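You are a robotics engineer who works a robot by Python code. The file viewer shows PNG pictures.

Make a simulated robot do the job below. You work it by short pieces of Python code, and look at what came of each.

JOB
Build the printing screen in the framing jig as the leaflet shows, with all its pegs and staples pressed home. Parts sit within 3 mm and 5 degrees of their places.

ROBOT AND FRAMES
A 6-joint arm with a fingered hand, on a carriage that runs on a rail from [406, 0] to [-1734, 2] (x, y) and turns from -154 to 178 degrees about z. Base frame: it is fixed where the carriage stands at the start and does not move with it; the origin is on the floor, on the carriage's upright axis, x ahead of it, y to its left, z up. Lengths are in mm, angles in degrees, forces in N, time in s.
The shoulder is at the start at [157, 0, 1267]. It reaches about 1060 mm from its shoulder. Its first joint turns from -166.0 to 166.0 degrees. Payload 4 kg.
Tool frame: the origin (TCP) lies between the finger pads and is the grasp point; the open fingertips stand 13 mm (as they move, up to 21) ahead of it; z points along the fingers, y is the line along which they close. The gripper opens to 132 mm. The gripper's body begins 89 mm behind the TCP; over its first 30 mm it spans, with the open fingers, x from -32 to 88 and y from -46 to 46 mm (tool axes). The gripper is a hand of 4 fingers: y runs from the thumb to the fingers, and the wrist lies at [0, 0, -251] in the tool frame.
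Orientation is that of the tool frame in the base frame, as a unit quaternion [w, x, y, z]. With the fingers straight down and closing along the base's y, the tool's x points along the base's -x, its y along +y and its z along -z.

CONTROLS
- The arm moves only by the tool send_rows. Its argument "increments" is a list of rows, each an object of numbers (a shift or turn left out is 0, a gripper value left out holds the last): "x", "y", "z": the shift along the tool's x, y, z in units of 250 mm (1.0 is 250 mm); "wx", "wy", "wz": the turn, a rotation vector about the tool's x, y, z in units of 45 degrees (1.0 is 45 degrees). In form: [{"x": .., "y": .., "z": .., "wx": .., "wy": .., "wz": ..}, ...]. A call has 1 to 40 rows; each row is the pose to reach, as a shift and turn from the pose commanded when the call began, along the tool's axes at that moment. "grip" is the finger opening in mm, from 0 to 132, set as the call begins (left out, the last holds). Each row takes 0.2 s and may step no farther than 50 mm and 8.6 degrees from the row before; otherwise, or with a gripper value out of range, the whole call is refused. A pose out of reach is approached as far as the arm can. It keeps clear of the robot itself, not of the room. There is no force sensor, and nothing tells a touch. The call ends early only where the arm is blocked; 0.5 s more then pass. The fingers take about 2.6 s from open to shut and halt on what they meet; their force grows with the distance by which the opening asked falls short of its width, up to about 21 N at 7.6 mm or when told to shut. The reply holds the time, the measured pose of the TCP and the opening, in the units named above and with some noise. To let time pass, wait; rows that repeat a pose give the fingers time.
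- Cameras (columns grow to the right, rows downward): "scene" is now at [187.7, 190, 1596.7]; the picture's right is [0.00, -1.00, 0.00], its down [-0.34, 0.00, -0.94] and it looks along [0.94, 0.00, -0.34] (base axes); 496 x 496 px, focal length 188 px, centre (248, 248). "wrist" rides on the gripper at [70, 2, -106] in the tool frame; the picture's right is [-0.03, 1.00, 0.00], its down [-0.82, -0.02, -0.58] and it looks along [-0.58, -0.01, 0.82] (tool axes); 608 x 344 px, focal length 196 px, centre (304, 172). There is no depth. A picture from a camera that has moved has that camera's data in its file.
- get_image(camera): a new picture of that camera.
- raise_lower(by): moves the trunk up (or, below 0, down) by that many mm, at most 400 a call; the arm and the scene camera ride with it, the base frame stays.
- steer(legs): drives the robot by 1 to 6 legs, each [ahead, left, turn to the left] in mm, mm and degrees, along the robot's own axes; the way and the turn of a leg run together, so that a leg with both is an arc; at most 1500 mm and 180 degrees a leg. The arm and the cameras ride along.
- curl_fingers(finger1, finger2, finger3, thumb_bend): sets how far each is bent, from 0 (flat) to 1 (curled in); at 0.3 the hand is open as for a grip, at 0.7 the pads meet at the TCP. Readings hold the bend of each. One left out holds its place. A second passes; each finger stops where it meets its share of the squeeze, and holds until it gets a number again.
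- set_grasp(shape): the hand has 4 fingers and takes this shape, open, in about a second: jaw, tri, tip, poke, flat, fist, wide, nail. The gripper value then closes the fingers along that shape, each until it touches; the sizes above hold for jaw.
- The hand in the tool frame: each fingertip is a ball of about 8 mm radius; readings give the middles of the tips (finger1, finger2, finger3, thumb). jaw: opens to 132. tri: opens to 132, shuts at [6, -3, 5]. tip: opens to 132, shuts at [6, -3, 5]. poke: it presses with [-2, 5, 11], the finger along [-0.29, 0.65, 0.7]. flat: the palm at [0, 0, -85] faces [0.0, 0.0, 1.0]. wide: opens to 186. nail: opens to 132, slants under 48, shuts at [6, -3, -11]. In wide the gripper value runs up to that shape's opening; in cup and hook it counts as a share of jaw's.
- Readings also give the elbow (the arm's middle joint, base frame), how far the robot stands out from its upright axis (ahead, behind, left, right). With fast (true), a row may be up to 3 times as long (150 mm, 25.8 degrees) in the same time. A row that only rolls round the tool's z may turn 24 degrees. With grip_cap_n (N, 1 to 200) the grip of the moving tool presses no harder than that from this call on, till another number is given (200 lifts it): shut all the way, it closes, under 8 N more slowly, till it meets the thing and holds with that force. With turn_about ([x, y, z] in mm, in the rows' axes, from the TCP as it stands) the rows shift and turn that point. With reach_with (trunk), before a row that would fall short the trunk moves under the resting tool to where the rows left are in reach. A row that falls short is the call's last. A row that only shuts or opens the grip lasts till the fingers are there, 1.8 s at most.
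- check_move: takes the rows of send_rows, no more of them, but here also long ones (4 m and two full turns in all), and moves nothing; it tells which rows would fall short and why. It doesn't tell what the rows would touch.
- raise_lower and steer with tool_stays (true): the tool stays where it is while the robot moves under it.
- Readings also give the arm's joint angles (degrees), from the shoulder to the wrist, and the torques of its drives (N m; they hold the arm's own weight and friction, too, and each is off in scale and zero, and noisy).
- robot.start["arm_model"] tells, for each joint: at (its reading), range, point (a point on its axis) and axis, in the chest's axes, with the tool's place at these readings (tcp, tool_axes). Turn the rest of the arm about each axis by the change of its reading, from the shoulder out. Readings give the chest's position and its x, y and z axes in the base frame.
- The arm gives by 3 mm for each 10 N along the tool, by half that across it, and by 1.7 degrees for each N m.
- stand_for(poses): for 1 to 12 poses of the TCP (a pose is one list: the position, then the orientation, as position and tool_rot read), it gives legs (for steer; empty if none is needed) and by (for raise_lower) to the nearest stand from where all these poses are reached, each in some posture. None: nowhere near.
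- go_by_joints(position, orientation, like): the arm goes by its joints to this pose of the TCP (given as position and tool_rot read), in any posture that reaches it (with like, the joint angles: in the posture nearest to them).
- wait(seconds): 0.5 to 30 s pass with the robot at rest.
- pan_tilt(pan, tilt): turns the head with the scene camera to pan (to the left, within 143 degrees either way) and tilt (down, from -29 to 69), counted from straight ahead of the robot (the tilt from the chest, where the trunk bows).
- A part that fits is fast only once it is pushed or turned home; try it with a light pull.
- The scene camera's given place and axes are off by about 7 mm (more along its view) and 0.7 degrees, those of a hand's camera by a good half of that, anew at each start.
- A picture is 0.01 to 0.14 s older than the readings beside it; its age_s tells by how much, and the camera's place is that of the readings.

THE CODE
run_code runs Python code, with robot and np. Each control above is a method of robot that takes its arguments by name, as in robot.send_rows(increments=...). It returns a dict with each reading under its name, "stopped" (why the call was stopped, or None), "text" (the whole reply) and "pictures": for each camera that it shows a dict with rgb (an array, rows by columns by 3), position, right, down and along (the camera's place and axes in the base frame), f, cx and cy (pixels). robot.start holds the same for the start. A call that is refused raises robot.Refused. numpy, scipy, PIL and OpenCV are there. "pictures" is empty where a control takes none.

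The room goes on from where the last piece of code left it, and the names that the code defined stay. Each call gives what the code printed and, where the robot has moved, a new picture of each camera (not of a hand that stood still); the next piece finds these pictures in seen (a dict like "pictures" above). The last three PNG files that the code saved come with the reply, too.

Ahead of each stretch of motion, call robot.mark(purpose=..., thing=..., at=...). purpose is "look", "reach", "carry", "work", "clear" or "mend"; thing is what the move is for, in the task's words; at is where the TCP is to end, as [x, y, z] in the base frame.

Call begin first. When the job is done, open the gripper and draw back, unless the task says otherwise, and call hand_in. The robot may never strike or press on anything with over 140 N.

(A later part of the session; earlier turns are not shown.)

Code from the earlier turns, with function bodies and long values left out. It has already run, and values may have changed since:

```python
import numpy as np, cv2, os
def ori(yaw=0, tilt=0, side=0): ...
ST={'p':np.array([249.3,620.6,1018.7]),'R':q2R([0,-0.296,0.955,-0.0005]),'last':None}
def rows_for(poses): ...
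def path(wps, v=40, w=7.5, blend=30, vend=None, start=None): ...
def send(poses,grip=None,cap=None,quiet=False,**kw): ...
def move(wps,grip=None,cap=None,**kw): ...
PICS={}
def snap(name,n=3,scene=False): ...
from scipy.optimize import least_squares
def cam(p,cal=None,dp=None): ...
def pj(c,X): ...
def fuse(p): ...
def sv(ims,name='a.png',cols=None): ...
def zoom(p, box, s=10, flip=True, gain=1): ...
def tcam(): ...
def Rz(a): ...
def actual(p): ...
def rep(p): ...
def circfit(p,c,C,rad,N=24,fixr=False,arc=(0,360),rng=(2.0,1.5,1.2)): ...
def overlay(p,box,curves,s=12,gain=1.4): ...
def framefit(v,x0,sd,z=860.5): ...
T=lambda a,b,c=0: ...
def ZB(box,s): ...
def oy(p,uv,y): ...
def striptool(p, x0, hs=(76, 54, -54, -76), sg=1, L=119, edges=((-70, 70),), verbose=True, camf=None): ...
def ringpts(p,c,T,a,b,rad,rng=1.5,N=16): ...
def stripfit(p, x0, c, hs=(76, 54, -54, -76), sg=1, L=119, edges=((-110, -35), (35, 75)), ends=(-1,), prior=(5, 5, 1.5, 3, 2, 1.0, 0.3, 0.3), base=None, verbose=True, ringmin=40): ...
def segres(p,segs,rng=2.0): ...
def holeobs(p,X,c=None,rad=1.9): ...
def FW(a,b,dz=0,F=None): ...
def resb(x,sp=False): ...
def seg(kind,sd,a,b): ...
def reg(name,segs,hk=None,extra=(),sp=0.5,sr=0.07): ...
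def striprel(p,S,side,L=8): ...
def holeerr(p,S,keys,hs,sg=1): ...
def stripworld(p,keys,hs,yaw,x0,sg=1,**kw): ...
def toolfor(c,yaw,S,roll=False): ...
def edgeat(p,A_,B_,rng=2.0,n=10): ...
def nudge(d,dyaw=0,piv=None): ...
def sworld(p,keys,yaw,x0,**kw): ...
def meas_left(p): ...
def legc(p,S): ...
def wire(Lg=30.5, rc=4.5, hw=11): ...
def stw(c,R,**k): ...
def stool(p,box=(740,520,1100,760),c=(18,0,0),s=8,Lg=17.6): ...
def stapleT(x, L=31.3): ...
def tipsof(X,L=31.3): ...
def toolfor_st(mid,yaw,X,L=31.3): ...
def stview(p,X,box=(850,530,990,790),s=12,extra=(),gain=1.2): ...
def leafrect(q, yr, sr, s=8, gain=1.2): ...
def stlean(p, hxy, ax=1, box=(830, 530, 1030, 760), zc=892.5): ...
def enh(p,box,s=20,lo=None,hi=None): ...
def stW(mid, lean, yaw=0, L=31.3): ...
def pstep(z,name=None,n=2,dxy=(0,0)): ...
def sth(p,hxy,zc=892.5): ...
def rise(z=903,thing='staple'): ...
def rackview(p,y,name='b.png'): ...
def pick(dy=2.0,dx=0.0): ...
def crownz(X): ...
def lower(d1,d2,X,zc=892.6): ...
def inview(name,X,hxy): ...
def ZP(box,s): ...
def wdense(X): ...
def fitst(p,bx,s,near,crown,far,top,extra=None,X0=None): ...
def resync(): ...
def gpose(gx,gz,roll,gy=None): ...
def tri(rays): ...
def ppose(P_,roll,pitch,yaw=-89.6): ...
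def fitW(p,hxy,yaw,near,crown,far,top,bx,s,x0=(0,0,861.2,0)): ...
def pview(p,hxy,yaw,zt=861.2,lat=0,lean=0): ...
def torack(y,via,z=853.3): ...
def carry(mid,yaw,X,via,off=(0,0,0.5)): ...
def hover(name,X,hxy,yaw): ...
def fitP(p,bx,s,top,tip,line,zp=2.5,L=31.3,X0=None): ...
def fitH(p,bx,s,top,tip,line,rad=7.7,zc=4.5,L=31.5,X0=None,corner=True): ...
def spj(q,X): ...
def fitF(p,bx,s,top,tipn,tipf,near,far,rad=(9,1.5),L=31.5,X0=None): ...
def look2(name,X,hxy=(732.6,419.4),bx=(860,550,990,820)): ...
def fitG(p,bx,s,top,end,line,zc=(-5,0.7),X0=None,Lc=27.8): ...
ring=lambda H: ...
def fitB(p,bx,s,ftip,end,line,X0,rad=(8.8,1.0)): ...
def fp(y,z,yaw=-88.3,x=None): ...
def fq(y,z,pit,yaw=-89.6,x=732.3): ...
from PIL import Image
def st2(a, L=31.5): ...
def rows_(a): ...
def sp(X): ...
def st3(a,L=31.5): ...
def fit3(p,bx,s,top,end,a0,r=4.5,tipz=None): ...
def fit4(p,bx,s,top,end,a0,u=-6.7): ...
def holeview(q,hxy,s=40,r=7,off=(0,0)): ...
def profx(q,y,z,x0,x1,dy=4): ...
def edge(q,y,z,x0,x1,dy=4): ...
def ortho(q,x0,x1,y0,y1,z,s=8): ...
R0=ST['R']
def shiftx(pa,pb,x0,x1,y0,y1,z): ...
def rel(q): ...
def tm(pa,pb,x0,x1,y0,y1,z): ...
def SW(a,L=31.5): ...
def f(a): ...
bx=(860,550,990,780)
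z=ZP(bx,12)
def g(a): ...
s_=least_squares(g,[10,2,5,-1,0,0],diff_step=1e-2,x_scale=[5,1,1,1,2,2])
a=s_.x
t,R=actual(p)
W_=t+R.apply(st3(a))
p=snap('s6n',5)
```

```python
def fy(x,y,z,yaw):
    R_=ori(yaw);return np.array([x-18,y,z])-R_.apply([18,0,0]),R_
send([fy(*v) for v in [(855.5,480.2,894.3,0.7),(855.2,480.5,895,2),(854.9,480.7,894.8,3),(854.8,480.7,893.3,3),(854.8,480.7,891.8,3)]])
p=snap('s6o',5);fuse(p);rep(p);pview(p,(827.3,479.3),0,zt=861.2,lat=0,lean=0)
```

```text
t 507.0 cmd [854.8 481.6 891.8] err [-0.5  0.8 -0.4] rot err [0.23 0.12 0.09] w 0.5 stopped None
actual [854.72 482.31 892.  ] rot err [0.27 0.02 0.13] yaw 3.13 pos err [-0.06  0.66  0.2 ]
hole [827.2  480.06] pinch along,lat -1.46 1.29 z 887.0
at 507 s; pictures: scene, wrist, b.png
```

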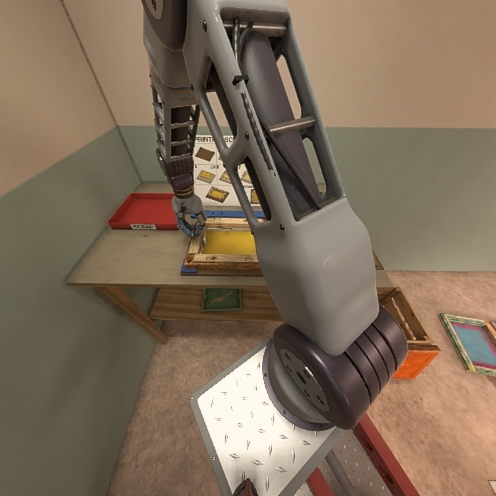

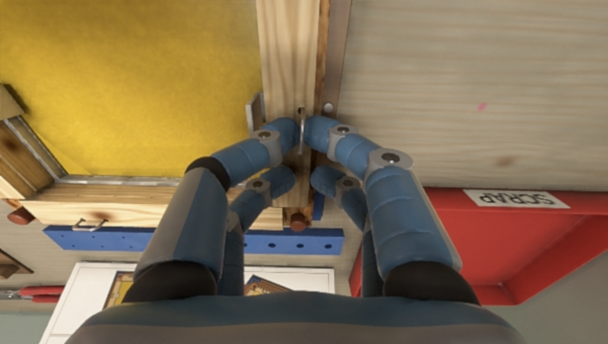

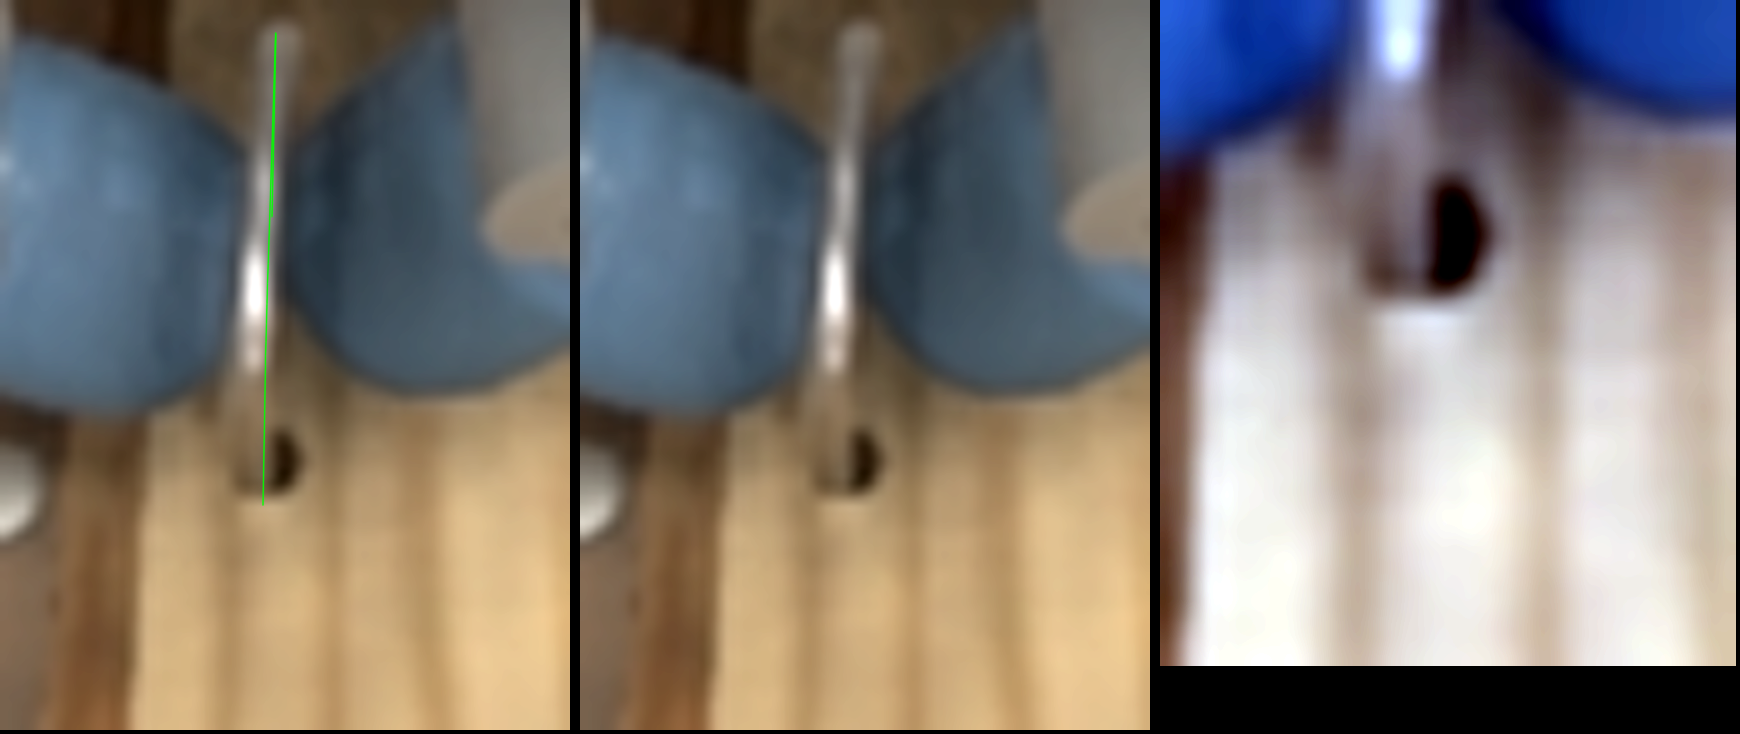

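```python
robot.mark(purpose='reach',thing='staple 6',at=[855.3,480.2,907])
send([fy(*v) for v in [(854.8,480.6,891.8,2.5),(854.9,480.5,893,1.8),(855,480.3,896,1),(855.1,480.2,900.5,0.3),(855.2,480.2,905,0),(855.3,480.2,907.3,0)]],grip=6.5,cap=200)
R0=ST['R']
p=snap('s6p',4);fuse(p);rep(p);pview(p,(827.3,479.5),0,zt=861.2,lat=0,lean=0)
```

```text
t 508.5 cmd [855.3 480.2 907.3] err [-0.5 -0.6 -0.1] rot err [0.23 0.   0.23] w 6.0 stopped None
actual [855.77 480.05 907.39] rot err [ 0.23 -0.04  0.19] yaw 0.19 pos err [ 0.47 -0.15  0.09]
hole [827.61 479.28] pinch along,lat -0.84 0.73 z 902.4
at 509 s; pictures: scene, wrist, b.png
```

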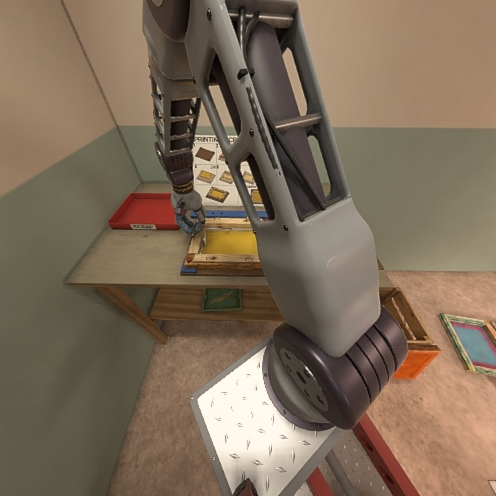

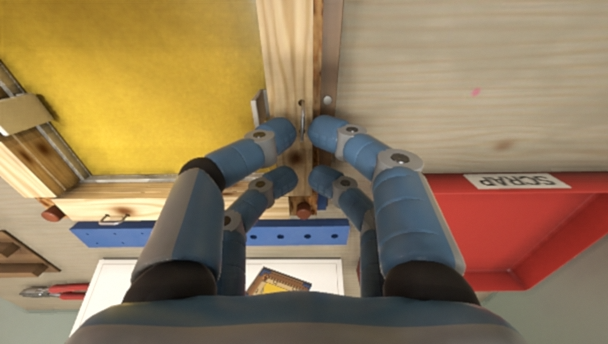

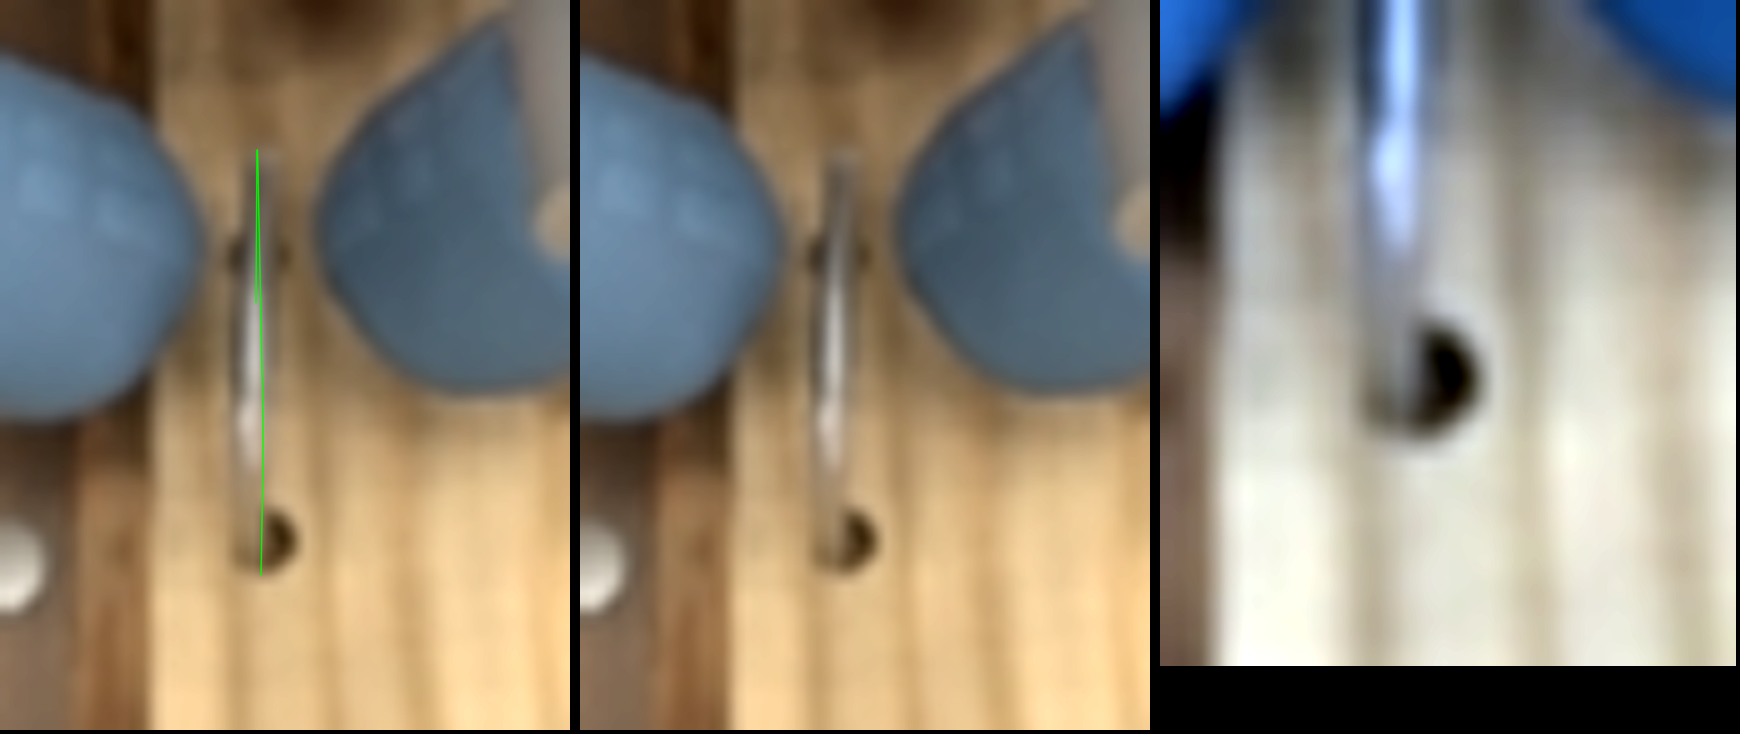

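```python
robot.mark(purpose='work',thing='staple 6',at=[855.2,480.2,892.5])
p0=ST['p'].copy()
send([(p0+[0,0,-0.5],R0)]*2,grip=0,cap=200)
p=pstep(899.5,'s6q',n=4,dxy=(-0.3,0));rep(p)
pview(p,(827.3,479.5),0,zt=858,lat=0,lean=0)
```

```text
t 509.6 cmd [855.3 480.2 906.8] err [0.1 1.2 0.5] rot err [0.23 0.   0.23] w 0.1 stopped None
cmd [855.  480.2 899.5] pos [854.9, 481.2, 901.1] over 1.6 tq -27.76 -7.84 tips [18.0, 1.9, 2.8] [17.5, -3.8, 2.8]
actual [855.09 481.28 901.39] rot err [0.25 0.06 0.16] yaw 0.16 pos err [0.09 1.08 1.89]
hole [826.49 479.82] pinch along,lat -0.41 1.43 z 896.4
at 511 s; pictures: scene, wrist, b.png
```

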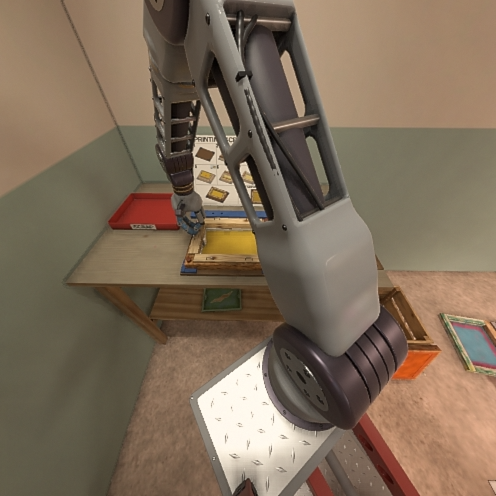

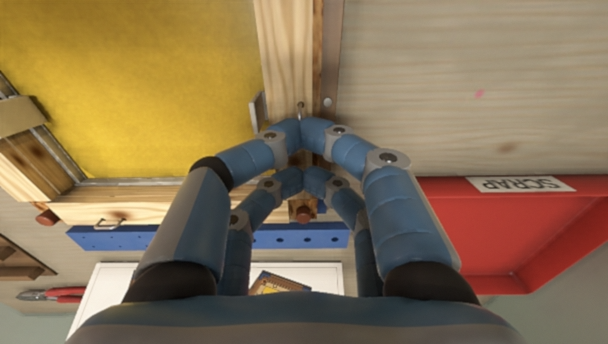

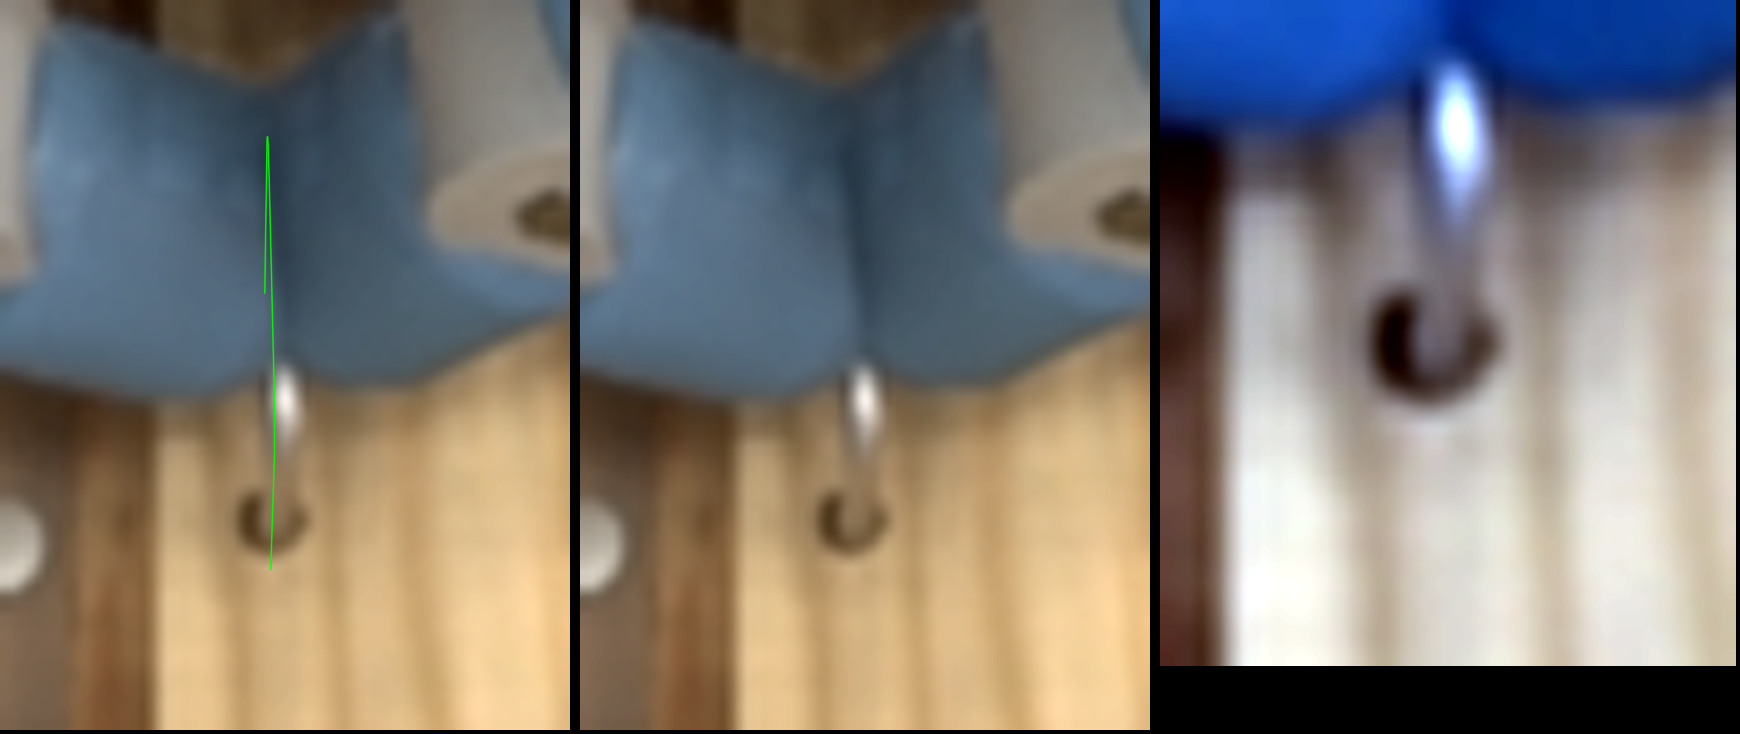

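```python
p0=pstep(884,'s6r',n=6,dxy=(-0.2,0));rep(p0)
p=pstep(881.3,'s6s',n=2);rep(p)
bx=(860,620,970,760)
sv([enh(PICS['s5h'],bx,14),enh(p0,bx,14),enh(p,bx,14)],'b.png',3)
print(circfit(p,cam(p),(826.5,479.5,870.3),2.3,fixr=True))
```

```text
cmd [854.8 480.2 884. ] pos [855.2, 481.3, 892.0] over 8.0 tq -15.76 -0.52 tips [18.0, 1.9, 2.8] [17.5, -3.8, 2.8]
actual [856.28 481.73 892.48] rot err [0.35 0.15 0.13] yaw 0.13 pos err [1.48 1.53 8.48]
cmd [854.8 480.2 881.3] pos [855.4, 481.6, 891.6] over 10.3 tq -12.73 1.24 tips [18.0, 1.9, 2.8] [17.5, -3.8, 2.8]
actual [856.07 481.44 892.46] rot err [0.46 0.38 0.15] yaw 0.15 pos err [ 1.27  1.24 11.16]
(array([826.44, 479.32,   2.32]), 23, 0.1)
at 513 s; pictures: scene, wrist, b.png
```

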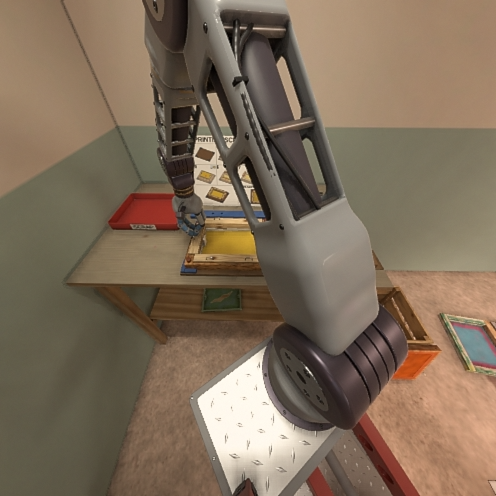

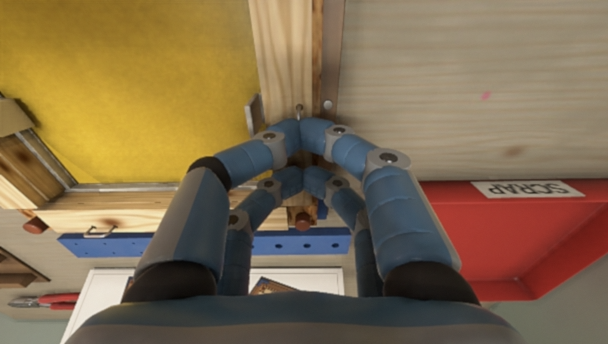

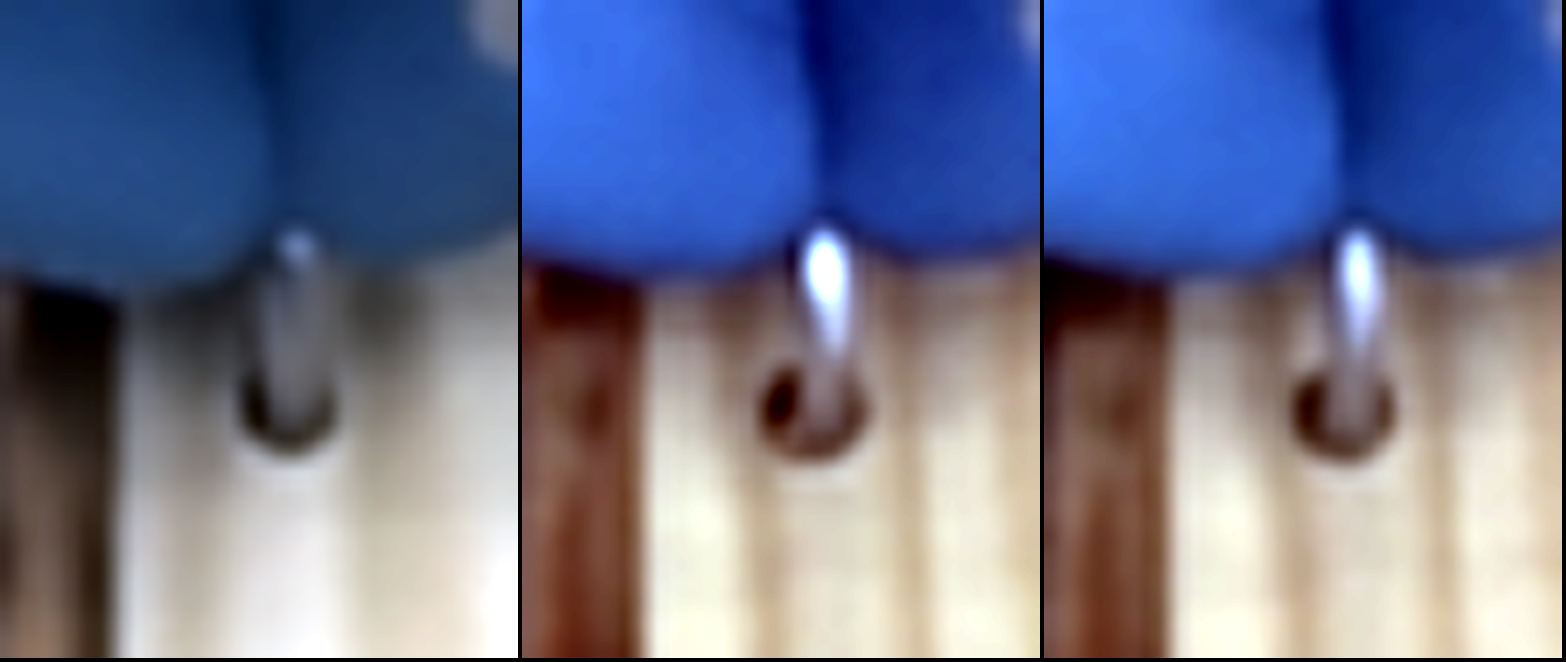

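```python
p0=ST['p'].copy();t=np.array([790,345,1010.])
robot.mark(purpose='clear',thing='staple 6',at=[float(v) for v in t])
move([(np.r_[p0[:2],915],R0,14)])
wps=[((848,465,945),R0,25),(t,R0,35)]
assert robot.check_move(increments=rows_for(path(wps)))['text'].startswith('every')
move(wps,grip=132)
p=snap('fin',8);fuse(p);rep(p);print(ST['last']['gripper_width'])
Image.fromarray(np.ascontiguousarray(p['rgb'][::-1,::-1])).resize((1824,1032),Image.LANCZOS).save('a.png')
```

```text
t 513.9 cmd [854.8 480.2 915. ] err [-0.1  0.9  0.8] rot err [0.11 0.   0.11] w 0.3 stopped None
t 515.9 cmd [ 790.  345. 1010.] err [-1.5  1.   0.6] rot err [ 0.11 -0.11  0.11] w 131.9 stopped None
actual [ 789.1   345.2  1010.62] rot err [ 0.24 -0.08  0.2 ] yaw 0.2 pos err [-0.9   0.2   0.62]
131.9
at 516 s; pictures: scene, wrist, a.png
```

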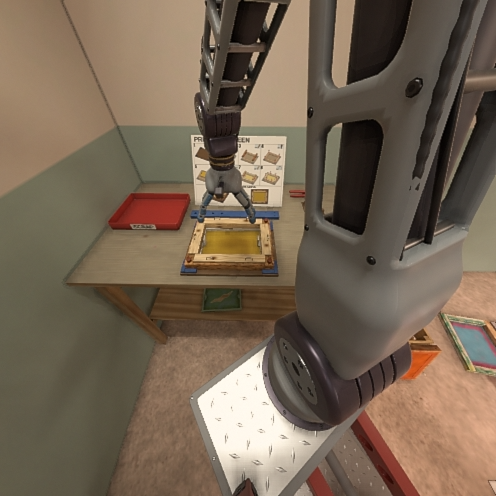

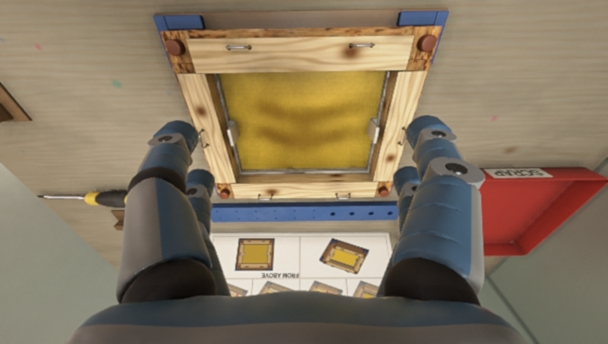

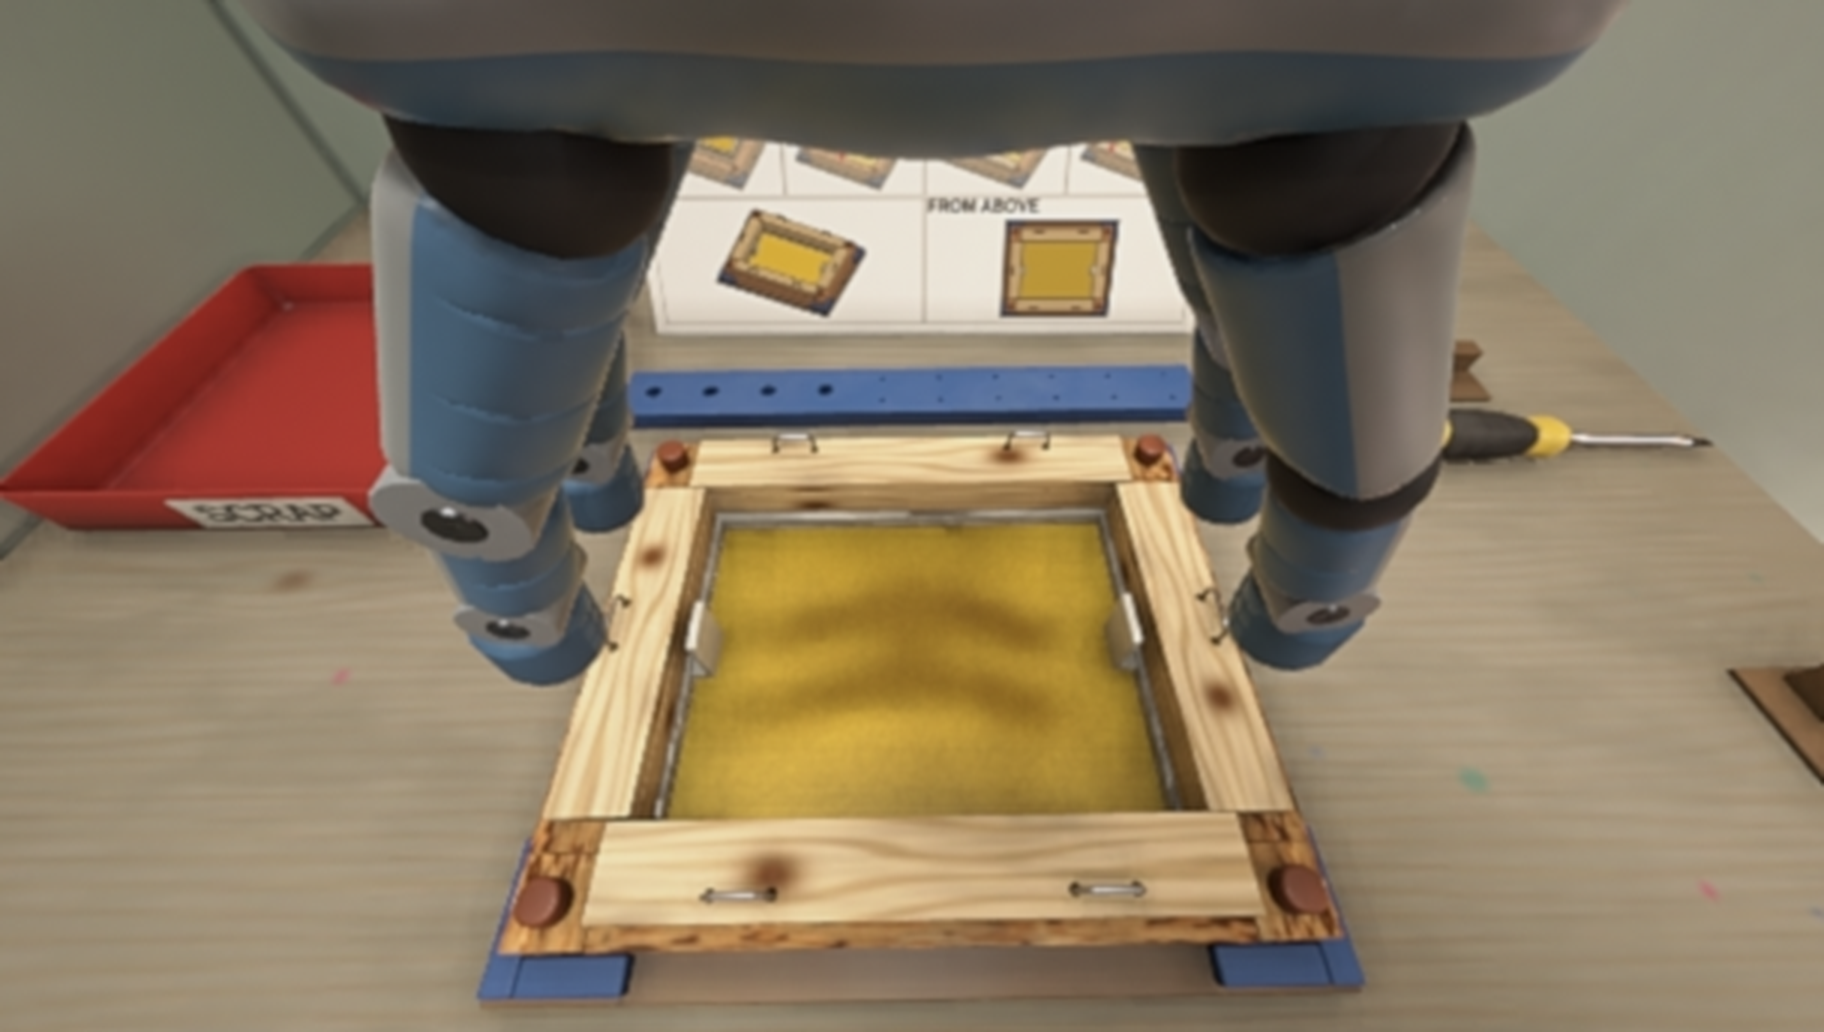

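```python
def vortho(q,mid,along,s=9):
    e=np.array(along,float);A,Z=np.meshgrid(np.arange(-17,17,1/s),np.arange(893,863,-1/s));P_=np.array([mid[0],mid[1],0])+A[...,None]*e+Z[...,None]*[0,0,1]
    uv=pj(cam(q),P_).astype(np.float32)-.5;im=cv2.remap(q['rgb'],uv[...,0],uv[...,1],cv2.INTER_CUBIC)
    for zz,col in [(870.3,(255,0,0)),(883.3,(0,255,0))]:
        r=int((893-zz)*s);im[r,:25]=col;im[r,-25:]=col;im[r,len(im[0])//2-6:len(im[0])//2+6]=col
    return im
items=[('fin',(837,209.5),(1,0,0)),('s4j',(731.3,279),(0,1,0)),('s5e',(731.3,409),(0,1,0)),('s6p',(942,279.5),(0,1,0)),('s6p',(942.2,409.5),(0,1,0)),('fin',(837,479.3),(1,0,0)),
       ('s6p',(837,209.5),(1,0,0)),('s5e',(731.3,279),(0,1,0)),('s5c',(731.3,409),(0,1,0)),('fin',(942,279.5),(0,1,0)),('fin',(942.2,409.5),(0,1,0)),('s5c',(837,209.5),(1,0,0))]
sv([vortho(PICS[k],m,a_) for k,m,a_ in items],'b.png',6)
sv([ortho(p,690,985,165,525,870.3,3),cv2.resize(np.ascontiguousarray(PICS['s4j']['rgb'][90:230,440:608]),None,fx=6,fy=6,interpolation=cv2.INTER_CUBIC)],'a.png',2)
```

```text
at 516 s; pictures: b.png
```

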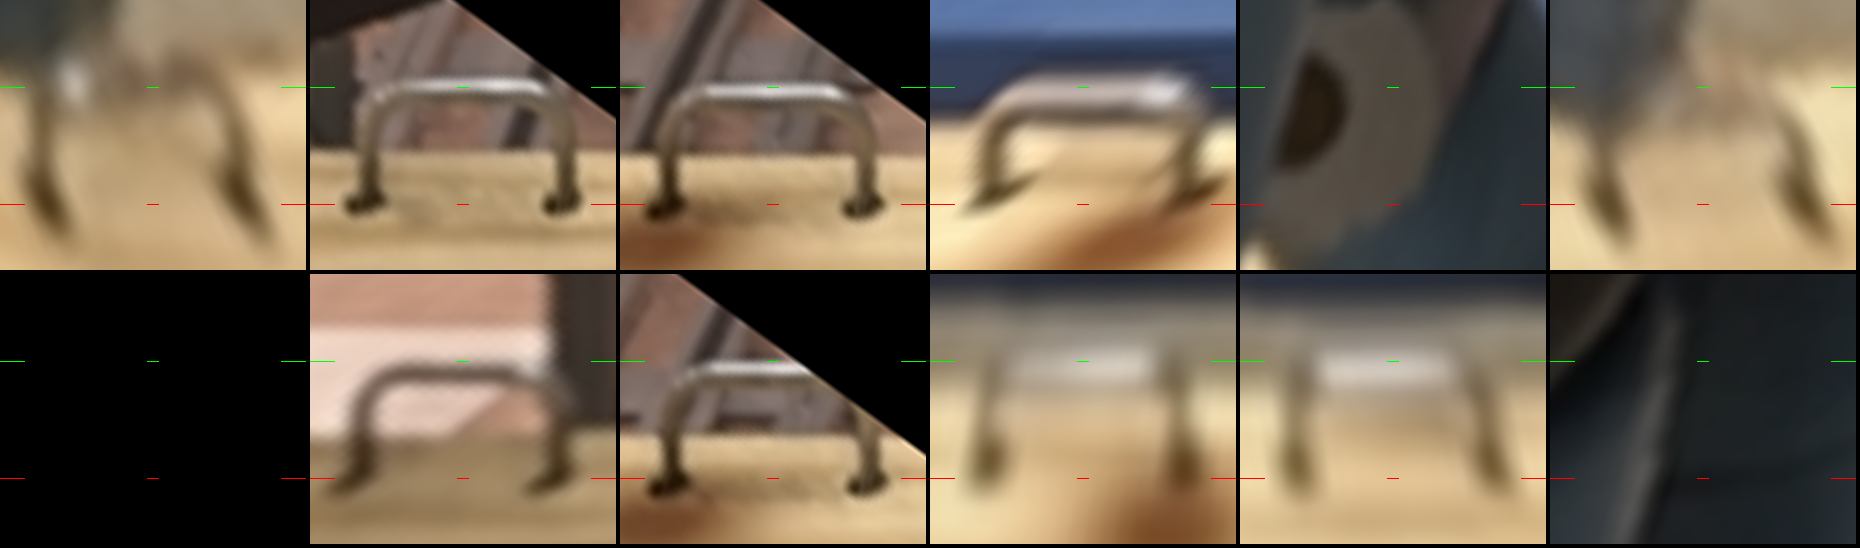

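```python
sv([ortho(p,690,985,165,525,870.3,3)],'a.png')
def leaf(q,y0,y1,z0,z1,s=6):
    Y,Z=np.meshgrid(np.arange(y1,y0,-1/s),np.arange(z1,z0,-1/s));Xx=1105+(Z-820)*0.27
    uv=pj(cam(q),np.stack([Xx,Y,Z],-1)).astype(np.float32)-.5;return cv2.remap(q['rgb'],uv[...,0],uv[...,1],cv2.INTER_CUBIC)
sv([leaf(PICS['s5e'],360,500,820,910),leaf(PICS['s4j'],200,340,820,910)],'b.png',2)
```

```text
at 516 s; pictures: a.png, b.png
```

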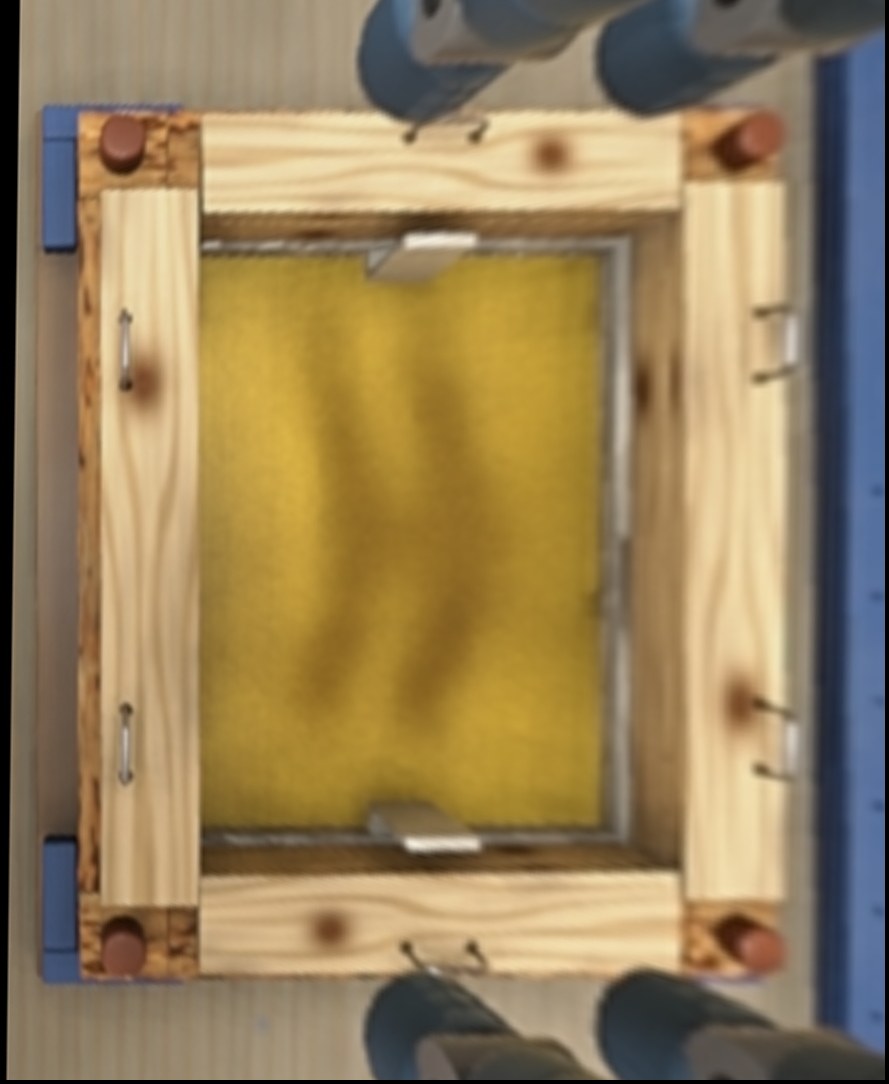

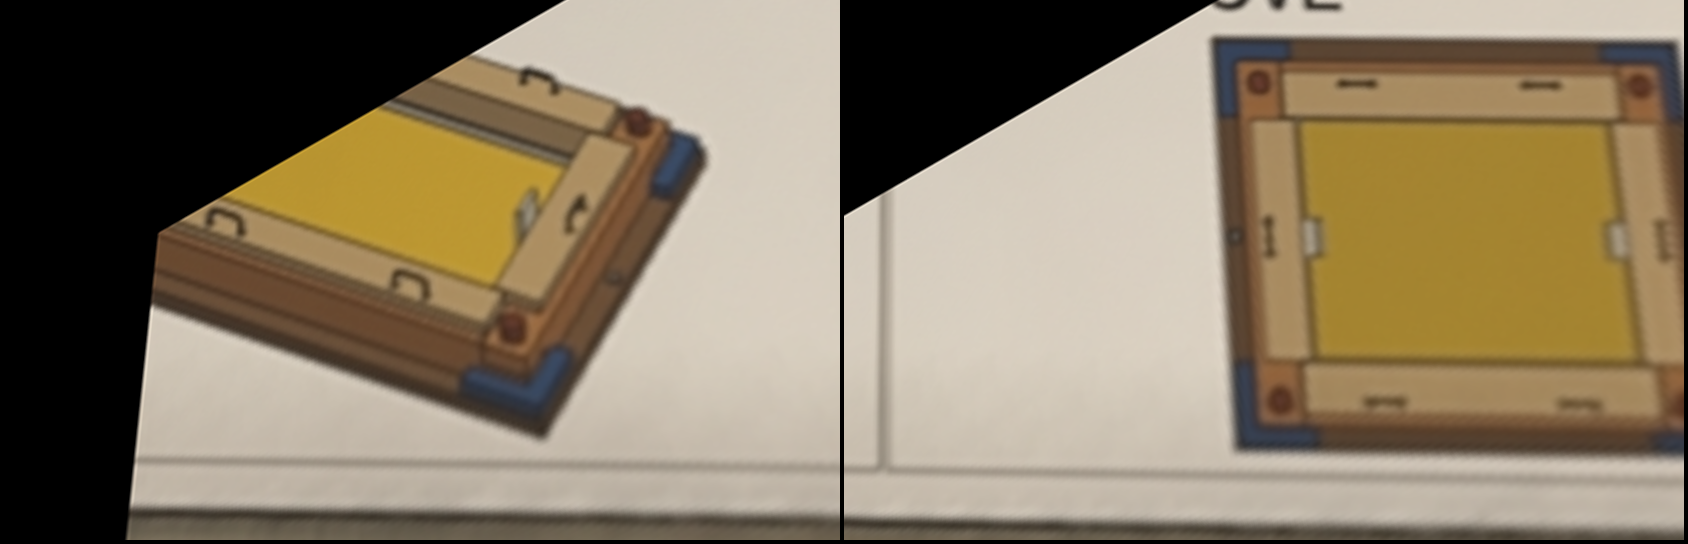

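Request:
hand_in()

```text
Handed in.
```

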